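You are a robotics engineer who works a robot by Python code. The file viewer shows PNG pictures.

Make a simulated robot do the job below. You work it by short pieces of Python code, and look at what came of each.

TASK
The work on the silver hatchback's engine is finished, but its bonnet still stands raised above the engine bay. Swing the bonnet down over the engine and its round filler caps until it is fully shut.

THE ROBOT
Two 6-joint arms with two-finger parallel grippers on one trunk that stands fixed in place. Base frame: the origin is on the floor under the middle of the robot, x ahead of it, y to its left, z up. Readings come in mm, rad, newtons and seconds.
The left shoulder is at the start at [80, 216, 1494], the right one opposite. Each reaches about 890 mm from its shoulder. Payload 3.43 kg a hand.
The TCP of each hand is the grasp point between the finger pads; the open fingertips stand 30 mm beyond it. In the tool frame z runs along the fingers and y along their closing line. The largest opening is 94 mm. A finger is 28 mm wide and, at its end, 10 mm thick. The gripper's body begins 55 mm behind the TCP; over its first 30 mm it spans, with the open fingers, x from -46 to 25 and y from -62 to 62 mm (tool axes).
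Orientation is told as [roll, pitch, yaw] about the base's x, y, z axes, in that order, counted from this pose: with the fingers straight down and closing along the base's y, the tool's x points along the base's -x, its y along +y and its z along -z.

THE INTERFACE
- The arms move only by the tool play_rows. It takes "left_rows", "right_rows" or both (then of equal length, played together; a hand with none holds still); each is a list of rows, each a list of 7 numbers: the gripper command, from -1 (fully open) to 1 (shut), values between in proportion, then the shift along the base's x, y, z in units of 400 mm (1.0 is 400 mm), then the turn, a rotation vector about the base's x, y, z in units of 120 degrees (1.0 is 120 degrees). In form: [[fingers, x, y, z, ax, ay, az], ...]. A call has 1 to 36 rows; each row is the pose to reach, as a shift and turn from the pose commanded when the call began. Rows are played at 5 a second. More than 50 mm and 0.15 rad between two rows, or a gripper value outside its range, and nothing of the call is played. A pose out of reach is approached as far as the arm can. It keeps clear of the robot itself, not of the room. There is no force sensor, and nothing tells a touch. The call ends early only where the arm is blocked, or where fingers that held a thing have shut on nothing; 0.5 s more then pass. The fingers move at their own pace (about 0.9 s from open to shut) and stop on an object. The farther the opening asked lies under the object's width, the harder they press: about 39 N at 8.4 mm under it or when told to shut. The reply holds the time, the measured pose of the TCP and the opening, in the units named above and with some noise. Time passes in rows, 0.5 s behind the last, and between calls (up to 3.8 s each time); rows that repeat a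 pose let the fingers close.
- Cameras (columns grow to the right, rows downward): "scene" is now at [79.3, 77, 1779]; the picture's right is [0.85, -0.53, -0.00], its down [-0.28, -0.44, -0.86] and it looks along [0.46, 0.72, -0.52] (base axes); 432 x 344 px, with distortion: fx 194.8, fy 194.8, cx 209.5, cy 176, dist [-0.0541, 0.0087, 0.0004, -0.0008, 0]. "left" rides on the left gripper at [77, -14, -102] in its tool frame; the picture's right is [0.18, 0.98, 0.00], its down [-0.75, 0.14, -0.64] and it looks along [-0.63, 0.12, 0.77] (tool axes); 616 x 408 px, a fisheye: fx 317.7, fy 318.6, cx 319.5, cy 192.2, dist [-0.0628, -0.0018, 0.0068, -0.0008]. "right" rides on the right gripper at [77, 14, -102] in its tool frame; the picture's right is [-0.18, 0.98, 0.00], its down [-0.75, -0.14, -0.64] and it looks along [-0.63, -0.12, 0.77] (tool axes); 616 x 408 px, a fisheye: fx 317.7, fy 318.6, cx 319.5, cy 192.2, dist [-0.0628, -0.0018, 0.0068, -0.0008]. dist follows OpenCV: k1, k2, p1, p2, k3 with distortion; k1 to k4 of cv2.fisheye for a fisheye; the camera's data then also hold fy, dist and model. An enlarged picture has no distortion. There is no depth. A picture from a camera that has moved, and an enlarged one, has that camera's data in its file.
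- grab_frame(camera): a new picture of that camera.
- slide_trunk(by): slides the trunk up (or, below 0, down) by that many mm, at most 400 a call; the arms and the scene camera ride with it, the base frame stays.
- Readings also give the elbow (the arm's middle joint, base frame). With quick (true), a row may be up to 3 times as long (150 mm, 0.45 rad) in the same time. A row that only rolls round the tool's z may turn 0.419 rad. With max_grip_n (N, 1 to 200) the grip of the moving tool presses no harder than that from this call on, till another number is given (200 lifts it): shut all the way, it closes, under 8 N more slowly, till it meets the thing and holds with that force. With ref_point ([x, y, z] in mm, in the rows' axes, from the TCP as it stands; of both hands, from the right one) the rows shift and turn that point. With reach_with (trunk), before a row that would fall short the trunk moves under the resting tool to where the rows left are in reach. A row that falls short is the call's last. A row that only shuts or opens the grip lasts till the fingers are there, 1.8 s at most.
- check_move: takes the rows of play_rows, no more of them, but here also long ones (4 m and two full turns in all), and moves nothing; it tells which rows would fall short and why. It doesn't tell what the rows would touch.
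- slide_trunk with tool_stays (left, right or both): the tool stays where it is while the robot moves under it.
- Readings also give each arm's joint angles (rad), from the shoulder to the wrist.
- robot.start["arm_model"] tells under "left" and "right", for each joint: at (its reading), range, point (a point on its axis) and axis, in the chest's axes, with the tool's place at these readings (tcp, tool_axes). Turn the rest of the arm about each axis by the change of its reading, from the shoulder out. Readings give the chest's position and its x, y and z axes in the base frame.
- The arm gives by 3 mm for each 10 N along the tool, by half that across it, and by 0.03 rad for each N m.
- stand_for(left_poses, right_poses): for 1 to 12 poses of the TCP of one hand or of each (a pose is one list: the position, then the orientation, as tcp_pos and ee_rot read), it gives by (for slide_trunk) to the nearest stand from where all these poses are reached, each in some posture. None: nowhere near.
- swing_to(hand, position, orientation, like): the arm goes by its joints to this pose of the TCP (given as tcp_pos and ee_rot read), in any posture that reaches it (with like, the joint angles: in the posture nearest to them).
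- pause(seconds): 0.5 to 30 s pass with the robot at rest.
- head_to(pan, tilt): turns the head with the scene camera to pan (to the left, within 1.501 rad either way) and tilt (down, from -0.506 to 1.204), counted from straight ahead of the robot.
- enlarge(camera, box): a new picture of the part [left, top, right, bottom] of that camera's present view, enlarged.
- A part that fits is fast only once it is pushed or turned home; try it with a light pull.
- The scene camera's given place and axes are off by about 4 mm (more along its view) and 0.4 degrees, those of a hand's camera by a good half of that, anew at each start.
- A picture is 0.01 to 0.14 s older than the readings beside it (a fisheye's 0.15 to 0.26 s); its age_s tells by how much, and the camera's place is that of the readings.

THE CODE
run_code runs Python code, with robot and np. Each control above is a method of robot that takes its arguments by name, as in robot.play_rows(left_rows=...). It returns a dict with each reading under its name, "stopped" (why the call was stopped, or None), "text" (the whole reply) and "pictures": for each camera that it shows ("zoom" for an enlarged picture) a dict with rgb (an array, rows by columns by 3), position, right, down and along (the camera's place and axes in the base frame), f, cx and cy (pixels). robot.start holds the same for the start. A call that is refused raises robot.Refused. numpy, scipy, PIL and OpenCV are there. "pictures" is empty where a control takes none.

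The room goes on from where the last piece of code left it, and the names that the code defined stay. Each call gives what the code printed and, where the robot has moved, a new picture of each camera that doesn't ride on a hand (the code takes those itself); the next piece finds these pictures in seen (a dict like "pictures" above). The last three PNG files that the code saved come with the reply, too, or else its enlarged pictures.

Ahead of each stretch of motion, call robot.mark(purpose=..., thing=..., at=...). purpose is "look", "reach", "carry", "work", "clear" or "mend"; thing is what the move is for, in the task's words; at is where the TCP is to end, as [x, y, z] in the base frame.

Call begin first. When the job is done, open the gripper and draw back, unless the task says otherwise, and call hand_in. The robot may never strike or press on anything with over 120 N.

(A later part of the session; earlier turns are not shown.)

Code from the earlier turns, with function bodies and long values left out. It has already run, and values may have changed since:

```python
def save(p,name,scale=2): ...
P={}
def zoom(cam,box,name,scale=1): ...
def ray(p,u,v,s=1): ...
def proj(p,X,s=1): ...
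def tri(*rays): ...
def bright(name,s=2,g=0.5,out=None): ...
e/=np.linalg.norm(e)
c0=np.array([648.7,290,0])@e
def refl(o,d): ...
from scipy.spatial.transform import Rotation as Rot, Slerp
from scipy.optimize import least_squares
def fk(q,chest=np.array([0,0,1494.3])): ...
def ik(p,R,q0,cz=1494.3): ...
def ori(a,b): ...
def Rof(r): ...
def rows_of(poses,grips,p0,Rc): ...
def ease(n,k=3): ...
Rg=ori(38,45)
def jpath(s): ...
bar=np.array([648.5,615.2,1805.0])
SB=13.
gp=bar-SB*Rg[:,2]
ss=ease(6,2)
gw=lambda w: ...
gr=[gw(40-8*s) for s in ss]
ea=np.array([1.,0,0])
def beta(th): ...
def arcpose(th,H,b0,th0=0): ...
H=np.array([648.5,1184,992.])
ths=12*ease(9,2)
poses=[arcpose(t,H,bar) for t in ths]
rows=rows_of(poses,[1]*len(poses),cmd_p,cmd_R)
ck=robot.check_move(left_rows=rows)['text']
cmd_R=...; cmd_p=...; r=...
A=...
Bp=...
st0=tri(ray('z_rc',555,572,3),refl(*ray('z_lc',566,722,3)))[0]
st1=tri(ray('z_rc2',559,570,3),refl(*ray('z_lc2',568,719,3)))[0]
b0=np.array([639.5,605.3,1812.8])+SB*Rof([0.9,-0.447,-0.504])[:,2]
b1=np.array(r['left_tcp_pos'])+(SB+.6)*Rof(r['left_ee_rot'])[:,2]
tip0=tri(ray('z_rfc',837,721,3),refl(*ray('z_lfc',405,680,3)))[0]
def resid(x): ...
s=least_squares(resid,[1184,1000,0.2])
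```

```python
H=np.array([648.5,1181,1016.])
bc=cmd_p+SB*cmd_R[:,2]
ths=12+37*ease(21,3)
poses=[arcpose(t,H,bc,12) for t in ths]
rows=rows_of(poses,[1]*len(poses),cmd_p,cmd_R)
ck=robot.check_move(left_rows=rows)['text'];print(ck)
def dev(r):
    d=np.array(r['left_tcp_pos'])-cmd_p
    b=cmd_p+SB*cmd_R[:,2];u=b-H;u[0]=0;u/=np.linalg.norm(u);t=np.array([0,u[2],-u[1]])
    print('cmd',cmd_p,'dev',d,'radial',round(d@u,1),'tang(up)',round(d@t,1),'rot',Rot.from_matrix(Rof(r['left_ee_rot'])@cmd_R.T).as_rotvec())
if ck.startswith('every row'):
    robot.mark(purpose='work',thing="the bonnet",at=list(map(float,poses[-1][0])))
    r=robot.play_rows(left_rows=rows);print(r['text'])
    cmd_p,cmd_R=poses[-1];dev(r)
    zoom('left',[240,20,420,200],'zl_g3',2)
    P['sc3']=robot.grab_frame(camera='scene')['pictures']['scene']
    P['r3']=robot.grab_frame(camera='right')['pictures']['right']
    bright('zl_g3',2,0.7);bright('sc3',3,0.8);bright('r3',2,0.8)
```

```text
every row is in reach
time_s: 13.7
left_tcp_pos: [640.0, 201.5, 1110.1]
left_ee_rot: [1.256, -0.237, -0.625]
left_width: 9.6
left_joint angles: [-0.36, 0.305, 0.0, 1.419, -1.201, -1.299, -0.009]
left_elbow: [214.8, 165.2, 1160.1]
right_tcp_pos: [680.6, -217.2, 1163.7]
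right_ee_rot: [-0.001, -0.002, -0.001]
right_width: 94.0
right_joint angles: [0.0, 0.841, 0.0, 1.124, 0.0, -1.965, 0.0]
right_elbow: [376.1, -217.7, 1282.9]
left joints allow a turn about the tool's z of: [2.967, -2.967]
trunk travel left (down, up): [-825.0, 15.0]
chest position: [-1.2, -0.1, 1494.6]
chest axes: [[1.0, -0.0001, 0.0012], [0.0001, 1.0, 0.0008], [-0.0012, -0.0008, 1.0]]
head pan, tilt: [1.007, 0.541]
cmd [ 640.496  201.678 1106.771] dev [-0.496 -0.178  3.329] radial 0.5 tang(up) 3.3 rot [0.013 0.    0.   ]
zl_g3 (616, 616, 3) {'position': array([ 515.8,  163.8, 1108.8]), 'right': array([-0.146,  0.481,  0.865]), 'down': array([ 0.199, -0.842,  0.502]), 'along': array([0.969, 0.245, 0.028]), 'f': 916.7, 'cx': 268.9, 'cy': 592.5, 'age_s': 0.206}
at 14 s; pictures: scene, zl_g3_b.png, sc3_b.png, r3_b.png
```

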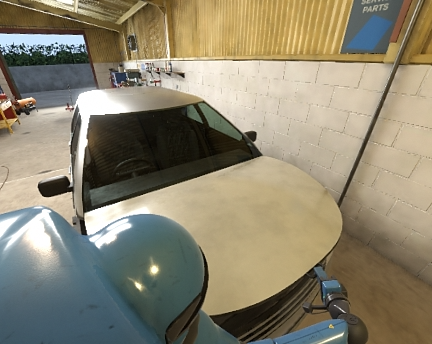

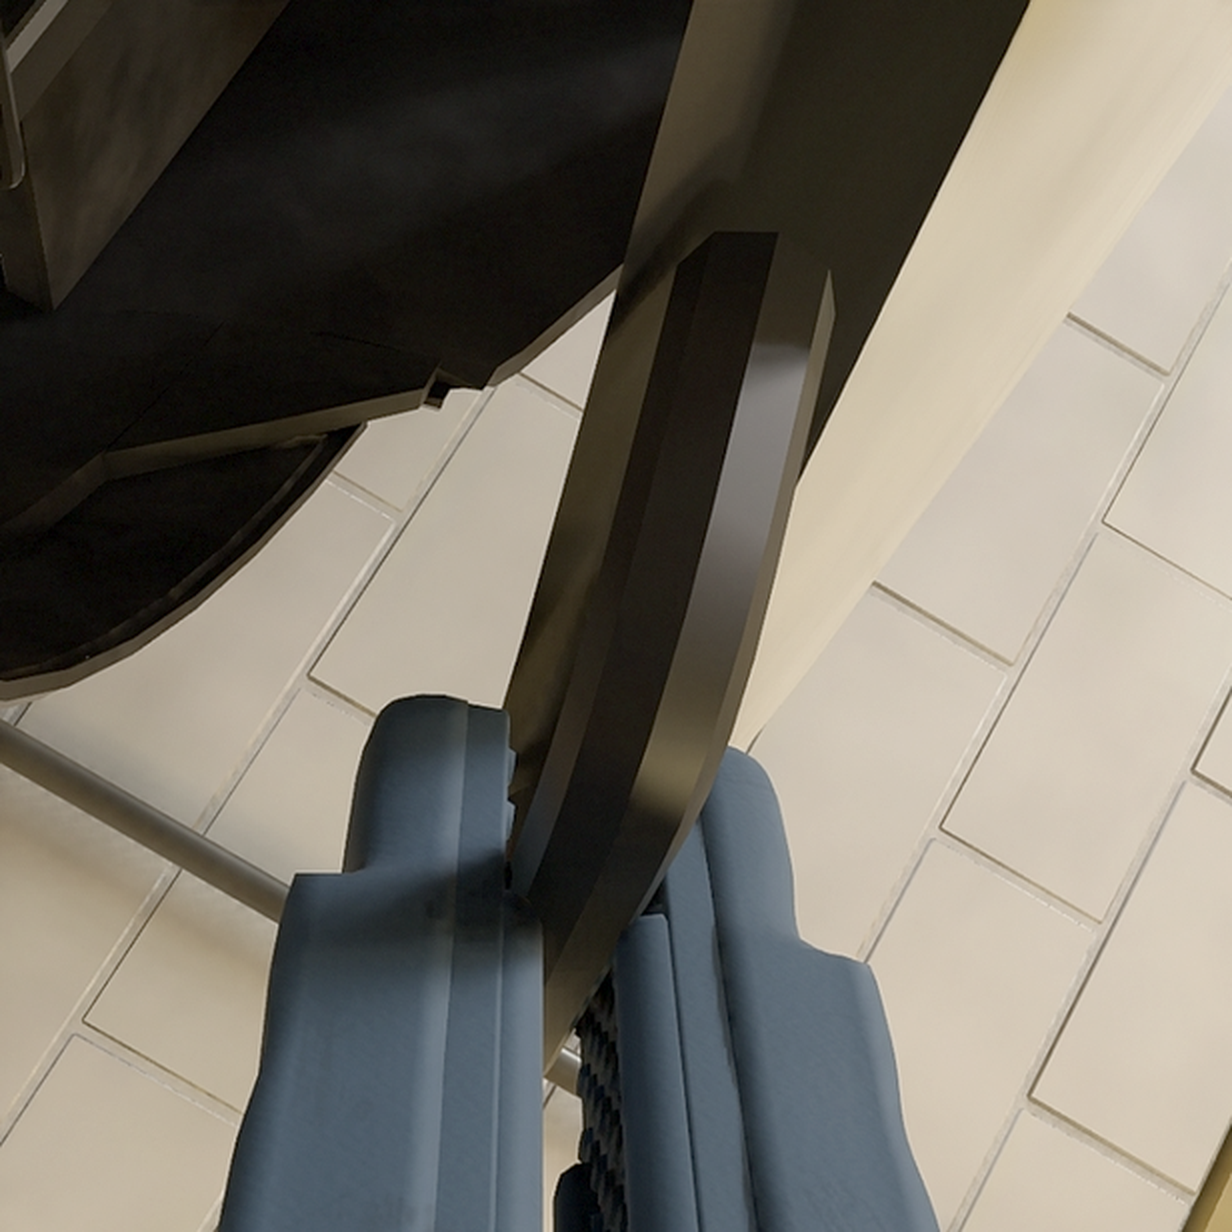

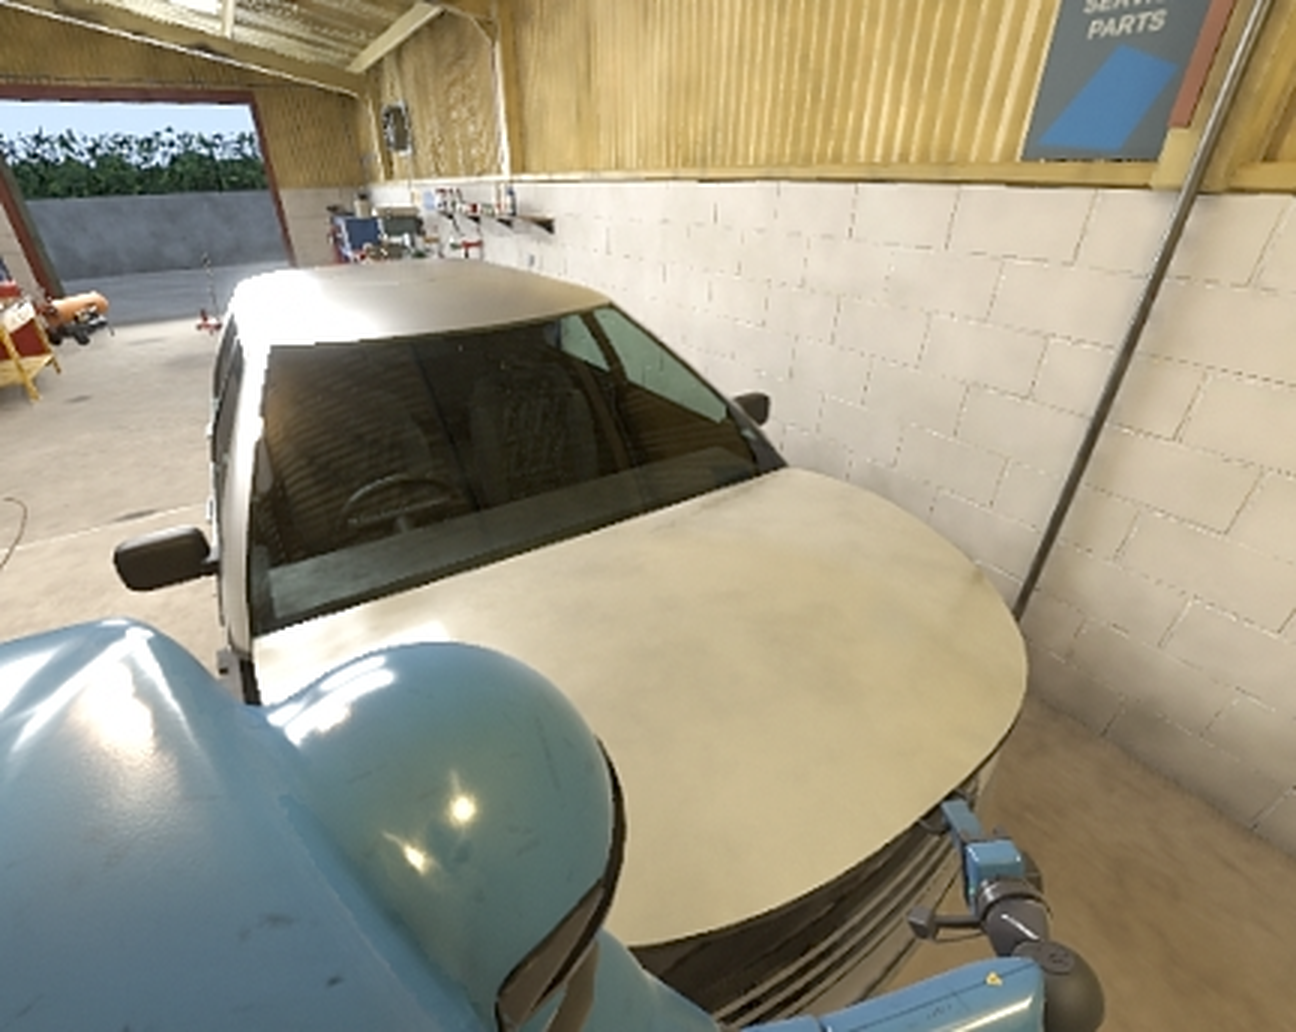

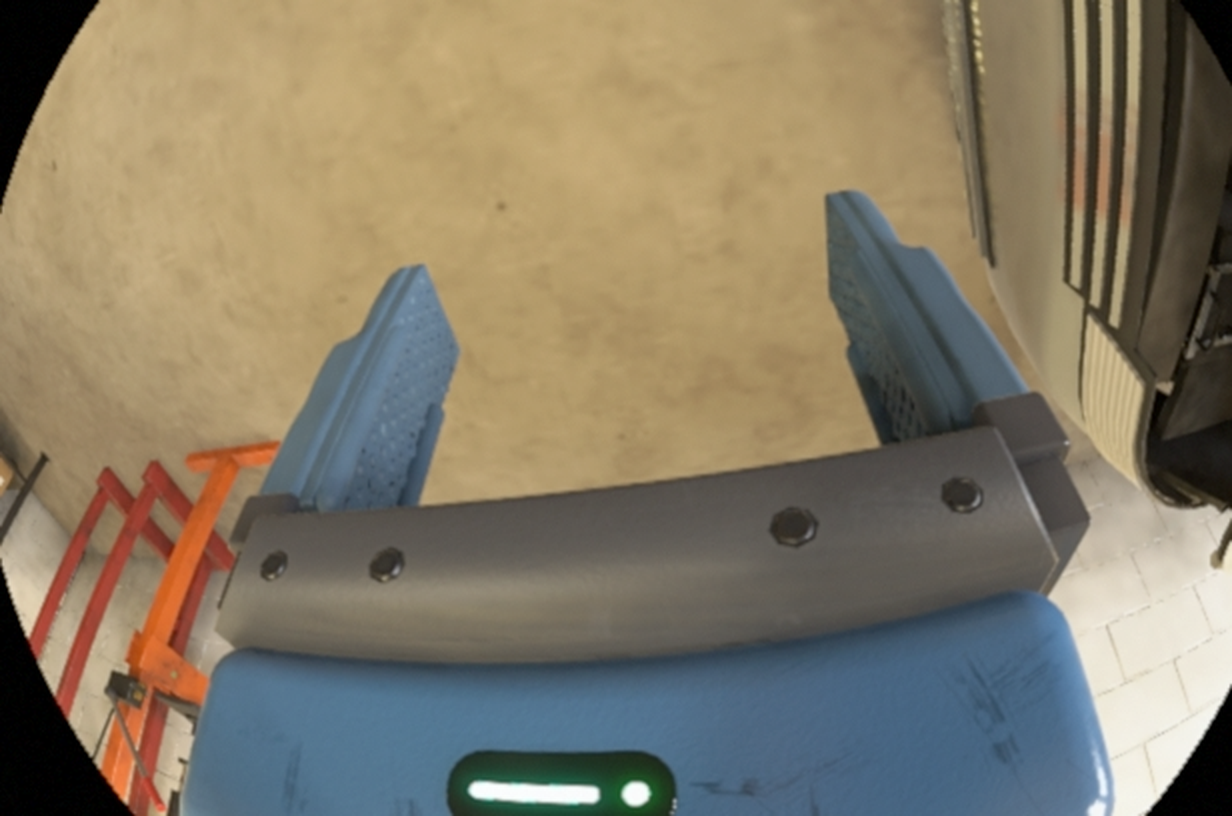

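```python
def atx(name,u,v,s,x):
    o,d=ray(name,u,v,s);return o+d*(x-o[0])/d[0]
for name,a,b in [('zl_g3',(778,235),(706,520)),('zl_g3',(678,270),(620,540)),('zl_g2',(596,252),(637,540)),('zl_g',(532,263),(608,548)),('zl_h',(669,232),(732,490))]:
    p,q=atx(name,*a,2,605),atx(name,*b,2,605);d=q-p
    print(name,p,np.degrees(np.arctan2(d[2],-d[1])))
print('wing front',tri(ray('zl_g3',487,388,2),ray('z_fender',729,550,3)),tri(ray('zl_g3',440,408,2),ray('z_fender',759,572,3)))
q=np.array(r['left_joint angles'])
for th in [59,62,65,68,70]:
    p,R=arcpose(th,H,bc,12)
    q,er=ik(p,R,q,1494.3-172);print(th,p.round(1),q.round(2),round(er,1))
print(cmd_p+SB*cmd_R[:,2])
```

```text
zl_g3 [ 605.     242.183 1096.216] 15.125157030328168
zl_g3 [ 605.     236.717 1092.484] 17.526134783823906
zl_g2 [ 605.     481.988 1647.49 ] 52.11122416844635
zl_g [ 605.     627.2   1777.097] 65.26472971846779
zl_h [ 605.     625.23  1780.118] 63.49420215145665
wing front (array([1447.467,  791.353,  883.206]), [0.4, 0.4]) (array([1474.358,  781.14 ,  860.661]), [1.2, 1.2])
59 [640.5 201.2 936.7] [-0.36  0.31  0.    1.4  -1.23 -1.29  0.  ] 0.0
62 [640.5 206.9 885.9] [-0.35  0.31  0.    1.23 -1.28 -1.23  0.16] 0.0
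65 [640.5 215.1 835.5] [-0.34  0.35  0.    1.01 -1.36 -1.17  0.34] 0.0
68 [640.5 226.1 785.7] [-0.31  0.43  0.    0.7  -1.47 -1.12  0.58] 0.0
70 [640.5 234.8 752.9] [-0.29  0.62  0.    0.22 -1.63 -1.09  0.91] 1.7
[ 648.5    211.094 1102.735]
at 14 s; pictures: none, as the robot has not moved
```

```python
robot.mark(purpose='work',thing="the bonnet",at=list(map(float,cmd_p+[0,0,-172])))
r=robot.slide_trunk(by=-172);print(r['text'])
cmd_p=cmd_p+[0,0,-172];dev(r)
zoom('left',[240,20,420,200],'zl_g4',2)
P['l4']=robot.grab_frame(camera='left')['pictures']['left']
zoom('right',[480,60,616,300],'zr4',2)
bright('zl_g4',2,0.7);bright('l4',2,0.7);bright('zr4',2,0.7)
```

```text
time_s: 16.3
left_tcp_pos: [638.7, 200.9, 932.7]
left_ee_rot: [1.245, -0.243, -0.621]
left_width: 9.7
left_joint angles: [-0.361, 0.304, 0.0, 1.415, -1.194, -1.299, -0.002]
left_elbow: [216.9, 165.9, 987.7]
right_tcp_pos: [682.7, -217.6, 990.7]
right_ee_rot: [-0.001, 0.0, -0.001]
right_width: 94.0
right_joint angles: [0.0, 0.843, 0.0, 1.122, 0.0, -1.967, 0.0]
right_elbow: [375.5, -215.7, 1107.4]
trunk travel left (down, up): [-653.0, 187.0]
chest position: [0.4, -1.1, 1322.3]
chest axes: [[1.0, 0.0002, 0.0002], [-0.0002, 1.0, 0.0004], [-0.0002, -0.0004, 1.0]]
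head pan, tilt: [1.007, 0.541]
cmd [640.496 201.678 934.771] dev [-1.796 -0.778 -2.071] radial 1.0 tang(up) -2.0 rot [0.001 0.002 0.002]
zl_g4 (616, 616, 3) {'position': array([514.6, 165. , 933.3]), 'right': array([-0.142,  0.489,  0.861]), 'down': array([ 0.202, -0.837,  0.509]), 'along': array([0.969, 0.246, 0.02 ]), 'f': 916.7, 'cx': 268.9, 'cy': 592.5, 'age_s': 0.197}
zr4 (616, 616, 3) {'position': array([ 605.9, -201.4, 1094.4]), 'right': array([0.184, 0.983, 0.   ]), 'down': array([ 0.754, -0.141,  0.641]), 'along': array([ 0.63 , -0.118, -0.767]), 'f': 440.1, 'cx': -207.3, 'cy': 347.4, 'age_s': 0.243}
at 16 s; pictures: scene, zl_g4_b.png, l4_b.png, zr4_b.png
```

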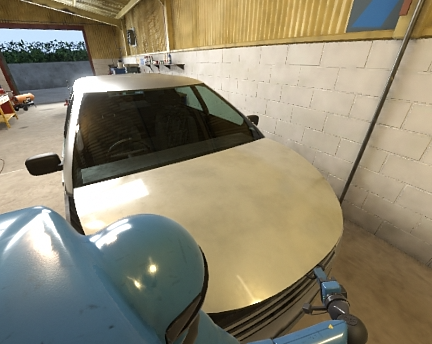

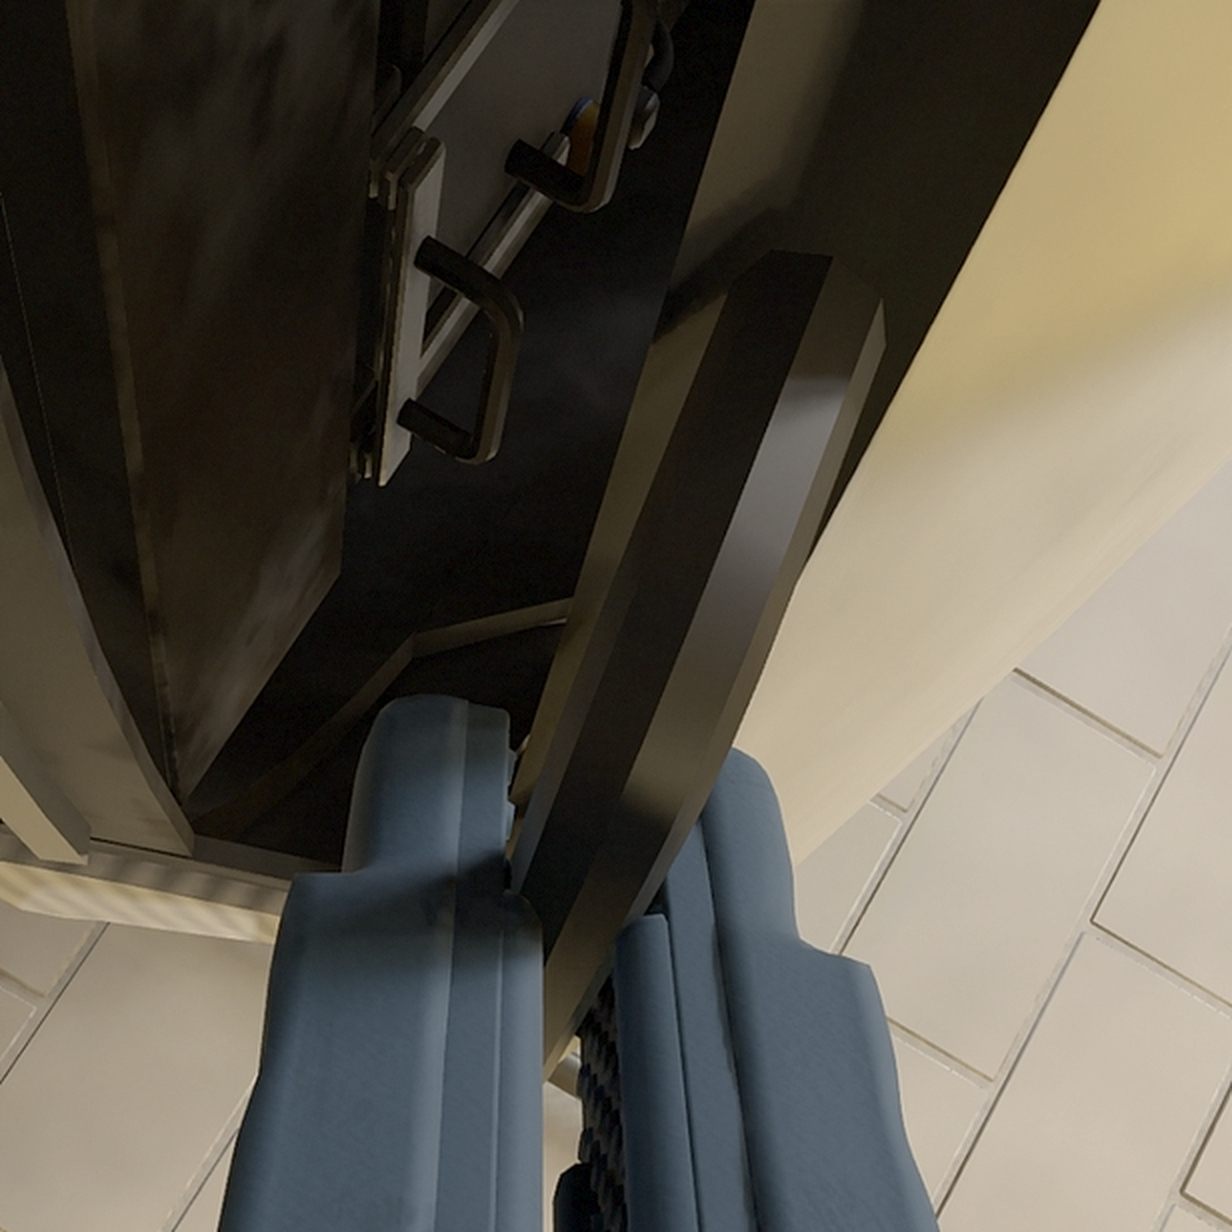

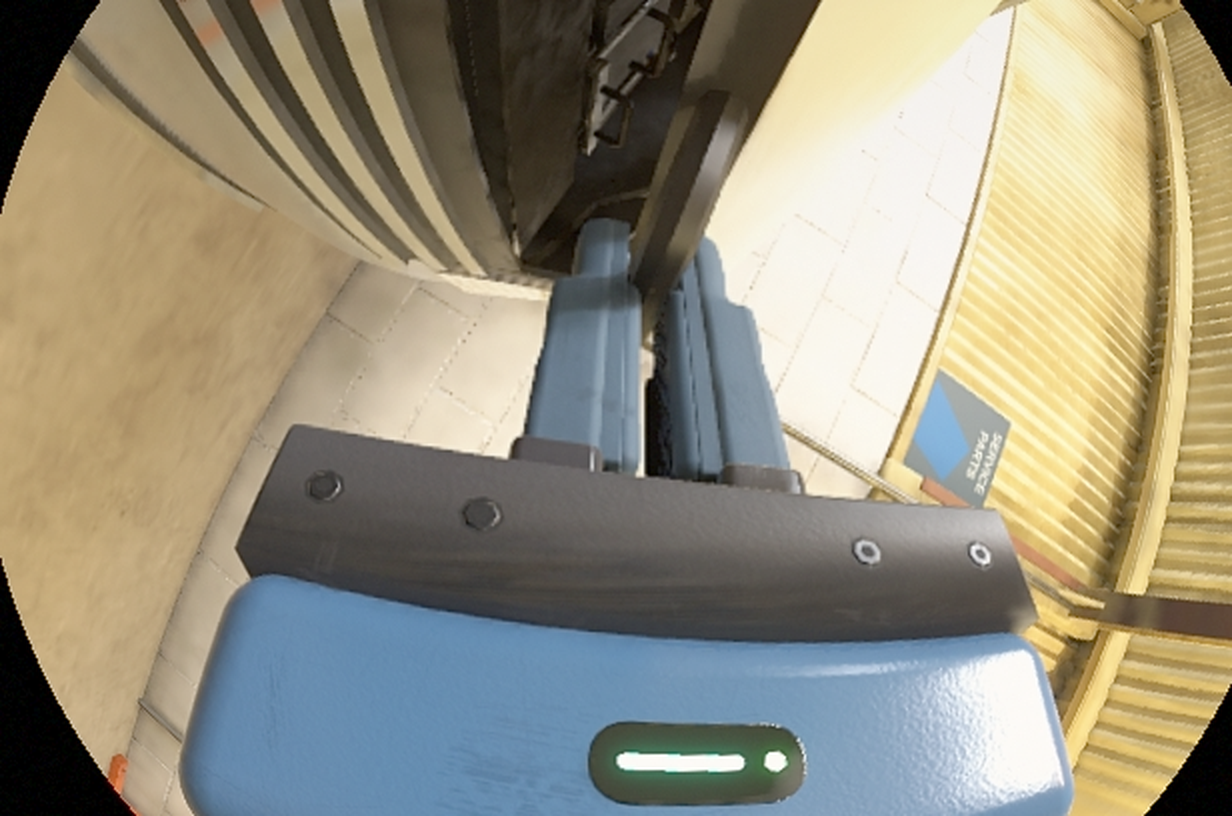

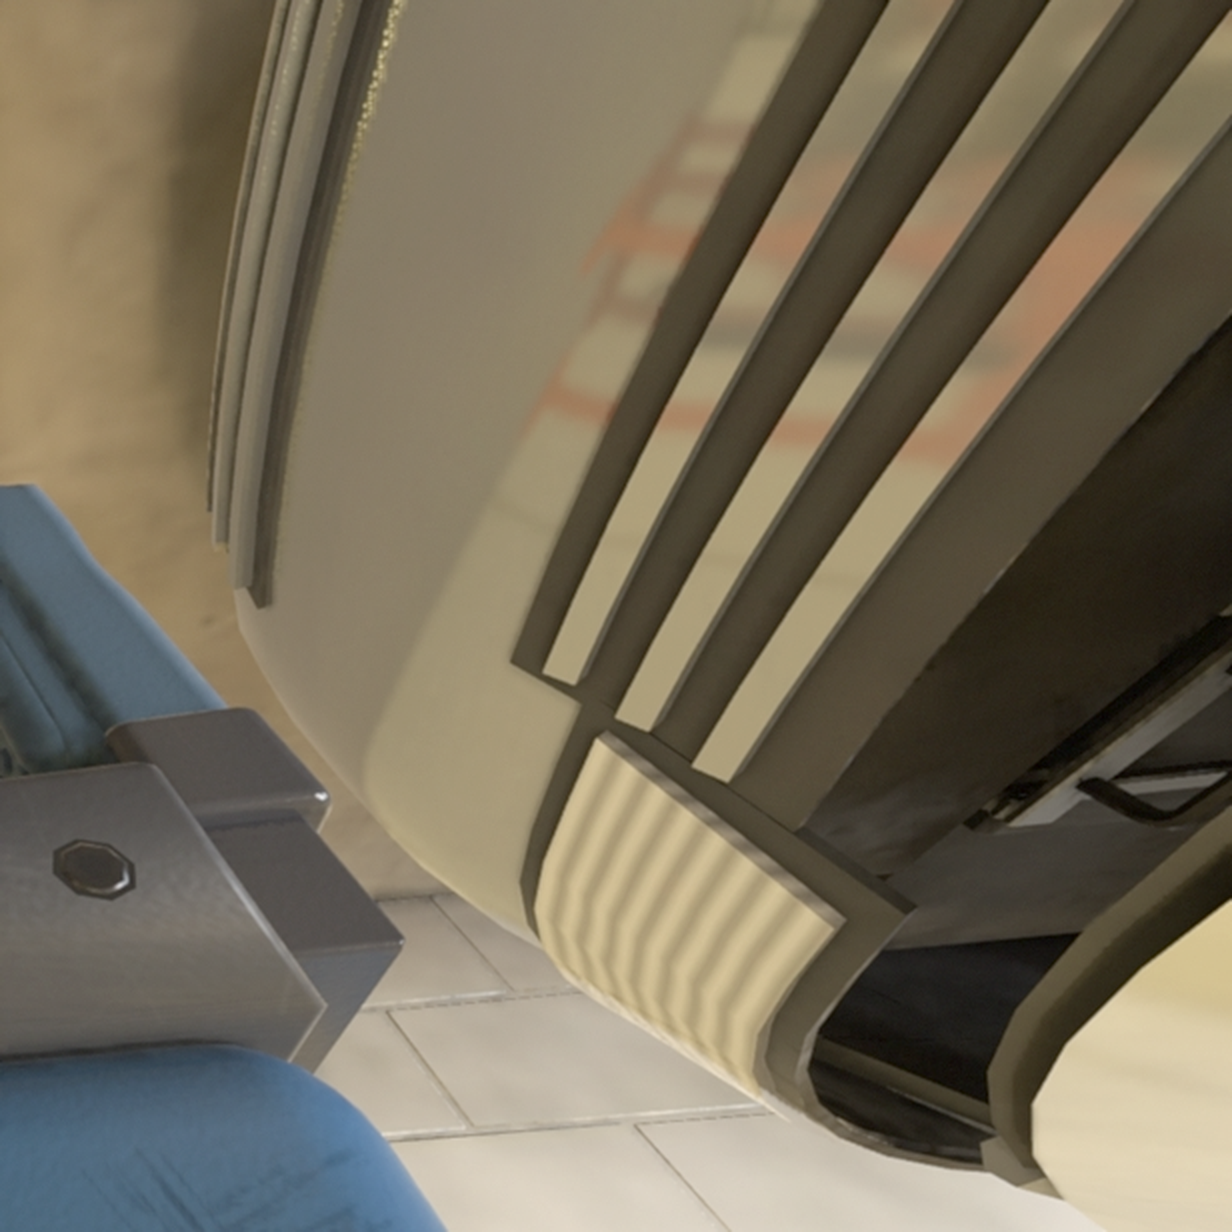

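```python
def tilt(name,a,b):
    p,q=atx(name,*a,2,605),atx(name,*b,2,605);d=q-p
    return p,np.degrees(np.arctan2(d[2],-d[1]))
print(tilt('zl_g4',(833,258),(727,530)))
bc2=cmd_p+SB*cmd_R[:,2];Rk=cmd_R.copy()
def arc2(d):
    b=H+Rot.from_rotvec(ea*np.radians(d)).apply(bc2-H)
    R=ori(38,beta(49)-min(d,5)*0.8)
    return b-SB*R[:,2],R
ds=[0.5,1.4,2.4,3.3,4.0,4.5,4.8,5.0]
poses=[arc2(d) for d in ds]
rows=rows_of(poses,[1]*len(poses),cmd_p,cmd_R)
ck=robot.check_move(left_rows=rows)['text'];print(ck)
if ck.startswith('every row'):
    robot.mark(purpose='work',thing="the bonnet",at=list(map(float,poses[-1][0])))
    r=robot.play_rows(left_rows=rows);print(r['text'])
    cmd_p,cmd_R=poses[-1];dev(r)
    zoom('left',[240,20,420,200],'zl_g5',2)
    P['l5']=robot.grab_frame(camera='left')['pictures']['left']
    zoom('right',[480,60,616,300],'zr5',2)
    bright('zl_g5',2,0.7);bright('l5',2,0.7);bright('zr5',2,0.7)
```

```text
(array([605.   , 245.05 , 922.749]), np.float64(9.194748913948906))
every row is in reach
time_s: 18.4
left_tcp_pos: [638.9, 209.8, 848.5]
left_ee_rot: [1.302, -0.201, -0.64]
left_width: 9.7
left_joint angles: [-0.347, 0.33, 0.0, 1.077, -1.351, -1.197, 0.284]
left_elbow: [222.4, 163.1, 989.8]
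right_tcp_pos: [682.7, -216.1, 990.3]
right_ee_rot: [-0.001, 0.0, -0.001]
right_width: 94.0
right_joint angles: [0.0, 0.841, 0.0, 1.126, 0.0, -1.967, -0.002]
right_elbow: [372.9, -216.6, 1106.2]
left joints allow a turn about the tool's z of: [3.142, -2.618]
trunk travel left (down, up): [-653.0, 187.0]
chest position: [0.6, -1.5, 1322.4]
chest axes: [[1.0, -0.0004, 0.0], [0.0004, 1.0, 0.0006], [0.0, -0.0006, 1.0]]
head pan, tilt: [1.007, 0.541]
cmd [640.496 212.542 849.896] dev [-1.596 -2.742 -1.396] radial 2.9 tang(up) -0.9 rot [ 0.001  0.003 -0.005]
zl_g5 (616, 616, 3) {'position': array([515.7, 174.7, 845.8]), 'right': array([-0.143,  0.429,  0.892]), 'down': array([ 0.195, -0.871,  0.451]), 'along': array([0.97 , 0.239, 0.04 ]), 'f': 916.7, 'cx': 268.9, 'cy': 592.5, 'age_s': 0.213}
zr5 (616, 616, 3) {'position': array([ 605.9, -201.2, 1093.6]), 'right': array([0.184, 0.983, 0.001]), 'down': array([ 0.753, -0.142,  0.642]), 'along': array([ 0.631, -0.117, -0.767]), 'f': 440.1, 'cx': -207.3, 'cy': 347.4, 'age_s': 0.259}
at 18 s; pictures: scene, zl_g5_b.png, l5_b.png, zr5_b.png
```

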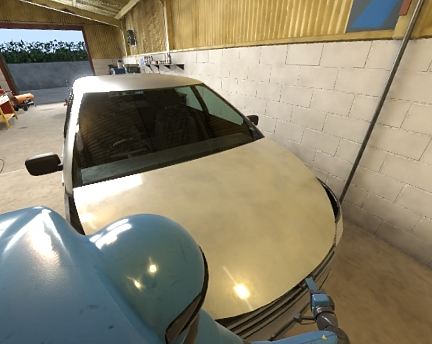

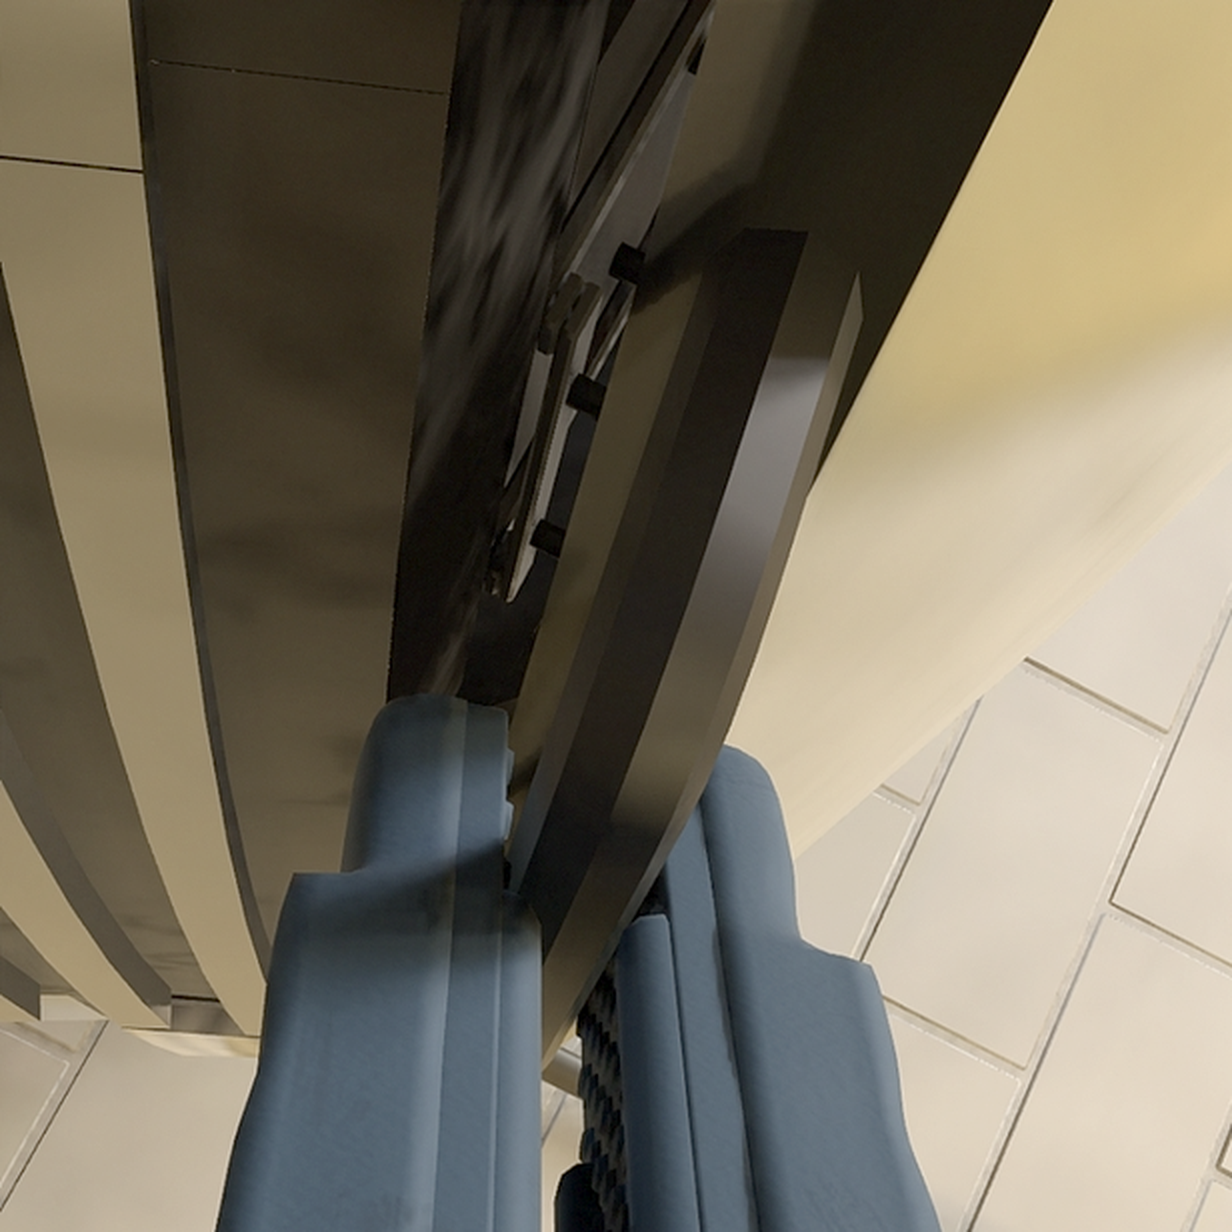

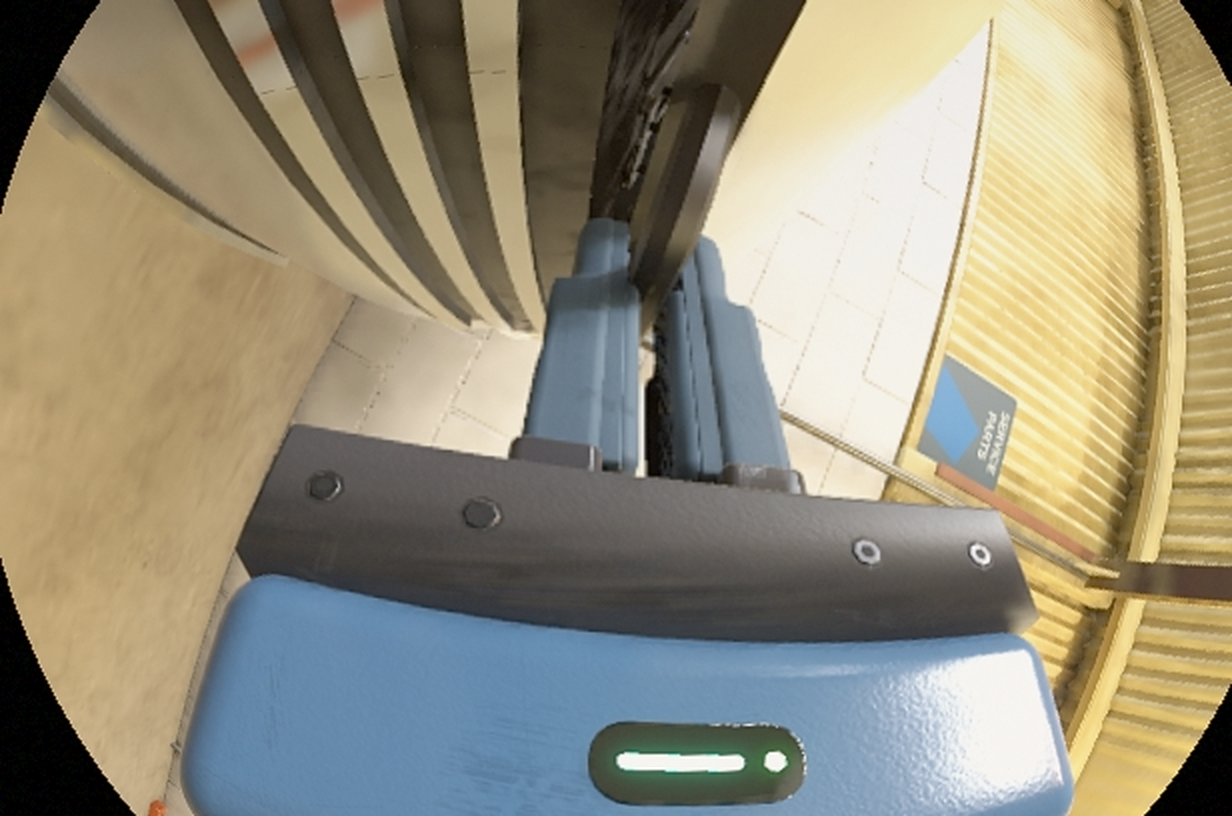

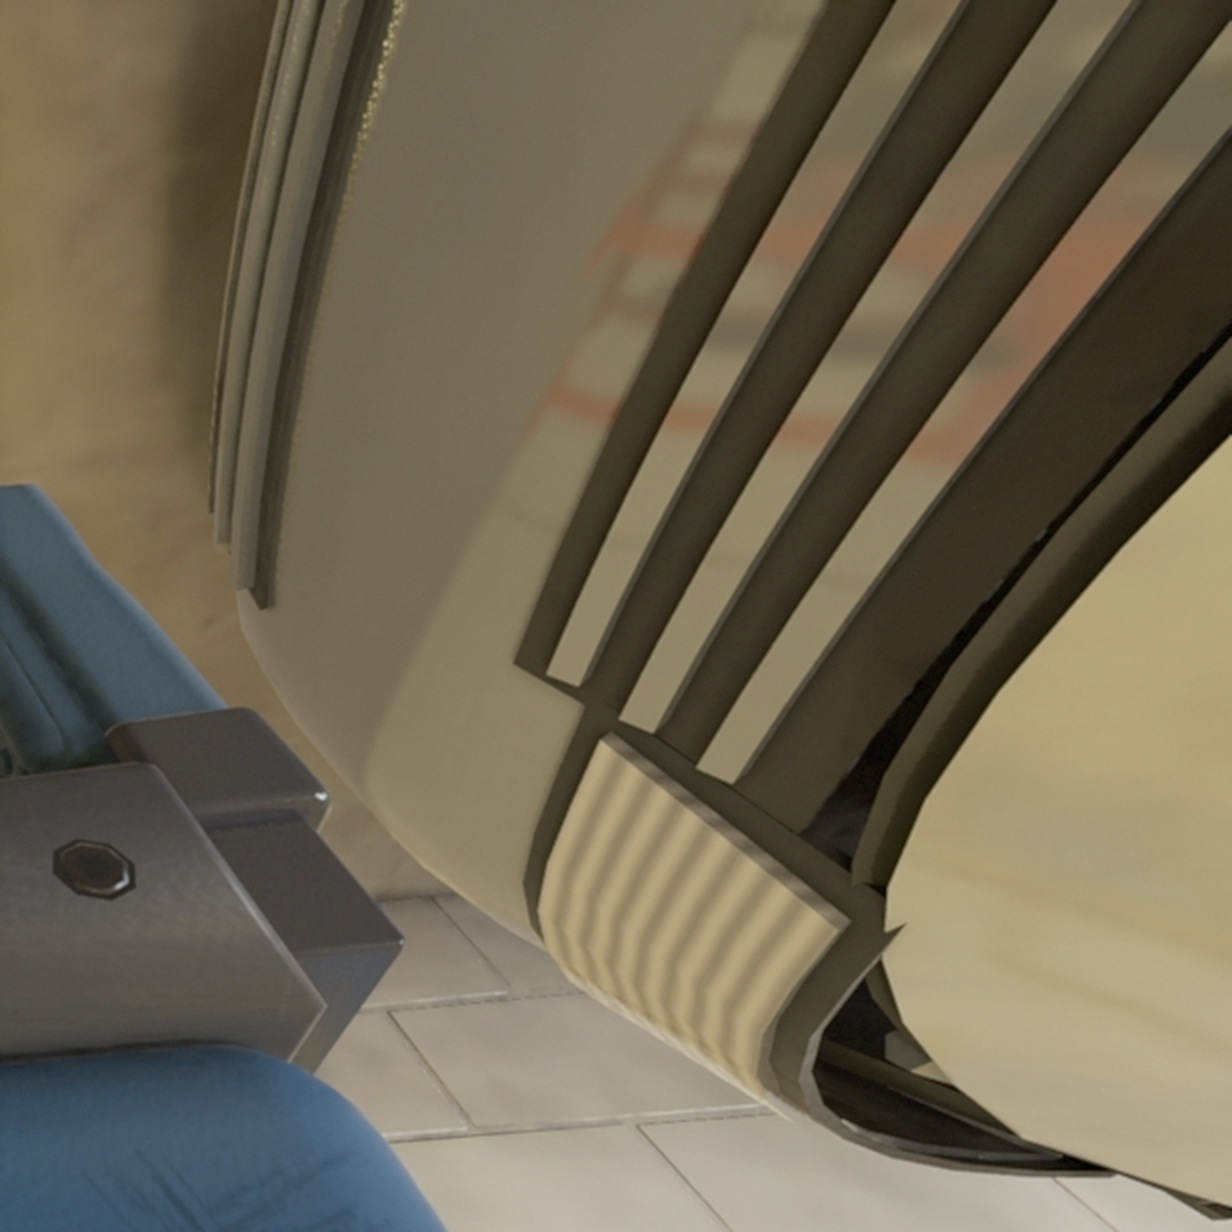

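```python
from scipy.ndimage import map_coordinates,gaussian_filter
def edgefit(name,a,b,w=10):
    g=gaussian_filter(np.sqrt(P[name]['rgb'].astype(float).mean(2)),0.8)
    pts=[]
    for t in np.linspace(0,1,30):
        c=(np.array(a)*(1-t)+np.array(b)*t)/2
        xs=c[0]+np.arange(-w,w,0.1)
        v=map_coordinates(g,[np.full_like(xs,c[1]),xs],order=3)
        pts.append((xs[np.argmax(np.gradient(v))],c[1]))
    pts=np.array(pts);k=np.polyfit(pts[:,1],pts[:,0],1)
    f=lambda y:((np.polyval(k,y)+.5)*2-.5,(y+.5)*2-.5)
    return tilt(name,f(pts[0,1]),f(pts[-1,1])),np.std(pts[:,0]-np.polyval(k,pts[:,1]))
for name,a,b in [('zl_g',(562,360),(608,548)),('zl_g2',(609,335),(635,530)),('zl_g3',(750,360),(706,520)),('zl_g4',(785,385),(725,540)),('zl_g5',(768,365),(718,530))]:
    print(name,edgefit(name,a,b))
zoom('scene',[180,200,350,344],'s5',3)
zoom('scene',[55,165,125,225],'s5l',3)
zoom('scene',[245,125,350,235],'s5r',3)
```

```text
zl_g ((array([ 605.   ,  624.553, 1782.755]), np.float64(65.62428473876265)), np.float64(0.06500373148449756))
zl_g2 ((array([ 605.   ,  478.651, 1651.587]), np.float64(52.752168669826105)), np.float64(0.06006711526636913))
zl_g3 ((array([ 605.   ,  233.942, 1098.509]), np.float64(15.798119007767333)), np.float64(0.05604569352501588))
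zl_g4 ((array([605.   , 235.886, 924.213]), np.float64(9.33956306968622)), np.float64(0.0867236913447727))
zl_g5 ((array([605.   , 245.015, 840.554]), np.float64(8.36778998090979)), np.float64(0.06215867122018928))
s5 (343, 432, 3) {'position': array([  78.7,   76. , 1606.7]), 'right': array([ 0.845, -0.535, -0.   ]), 'down': array([-0.276, -0.435, -0.857]), 'along': array([ 0.458,  0.724, -0.515]), 'f': 432.6, 'cx': 83.5, 'cy': -53.5, 'age_s': 0.126}
s5l (343, 432, 3) {'position': array([  78.7,   76. , 1606.7]), 'right': array([ 0.845, -0.535, -0.   ]), 'down': array([-0.276, -0.435, -0.857]), 'along': array([ 0.458,  0.724, -0.515]), 'f': 1076.3, 'cx': 892.7, 'cy': 62.9, 'age_s': 0.126}
s5r (343, 432, 3) {'position': array([  78.7,   76. , 1606.7]), 'right': array([ 0.845, -0.535, -0.   ]), 'down': array([-0.276, -0.435, -0.857]), 'along': array([ 0.458,  0.724, -0.515]), 'f': 587.8, 'cx': -57.1, 'cy': 159.1, 'age_s': 0.126}
at 18 s; pictures: s5.png, s5l.png, s5r.png
```

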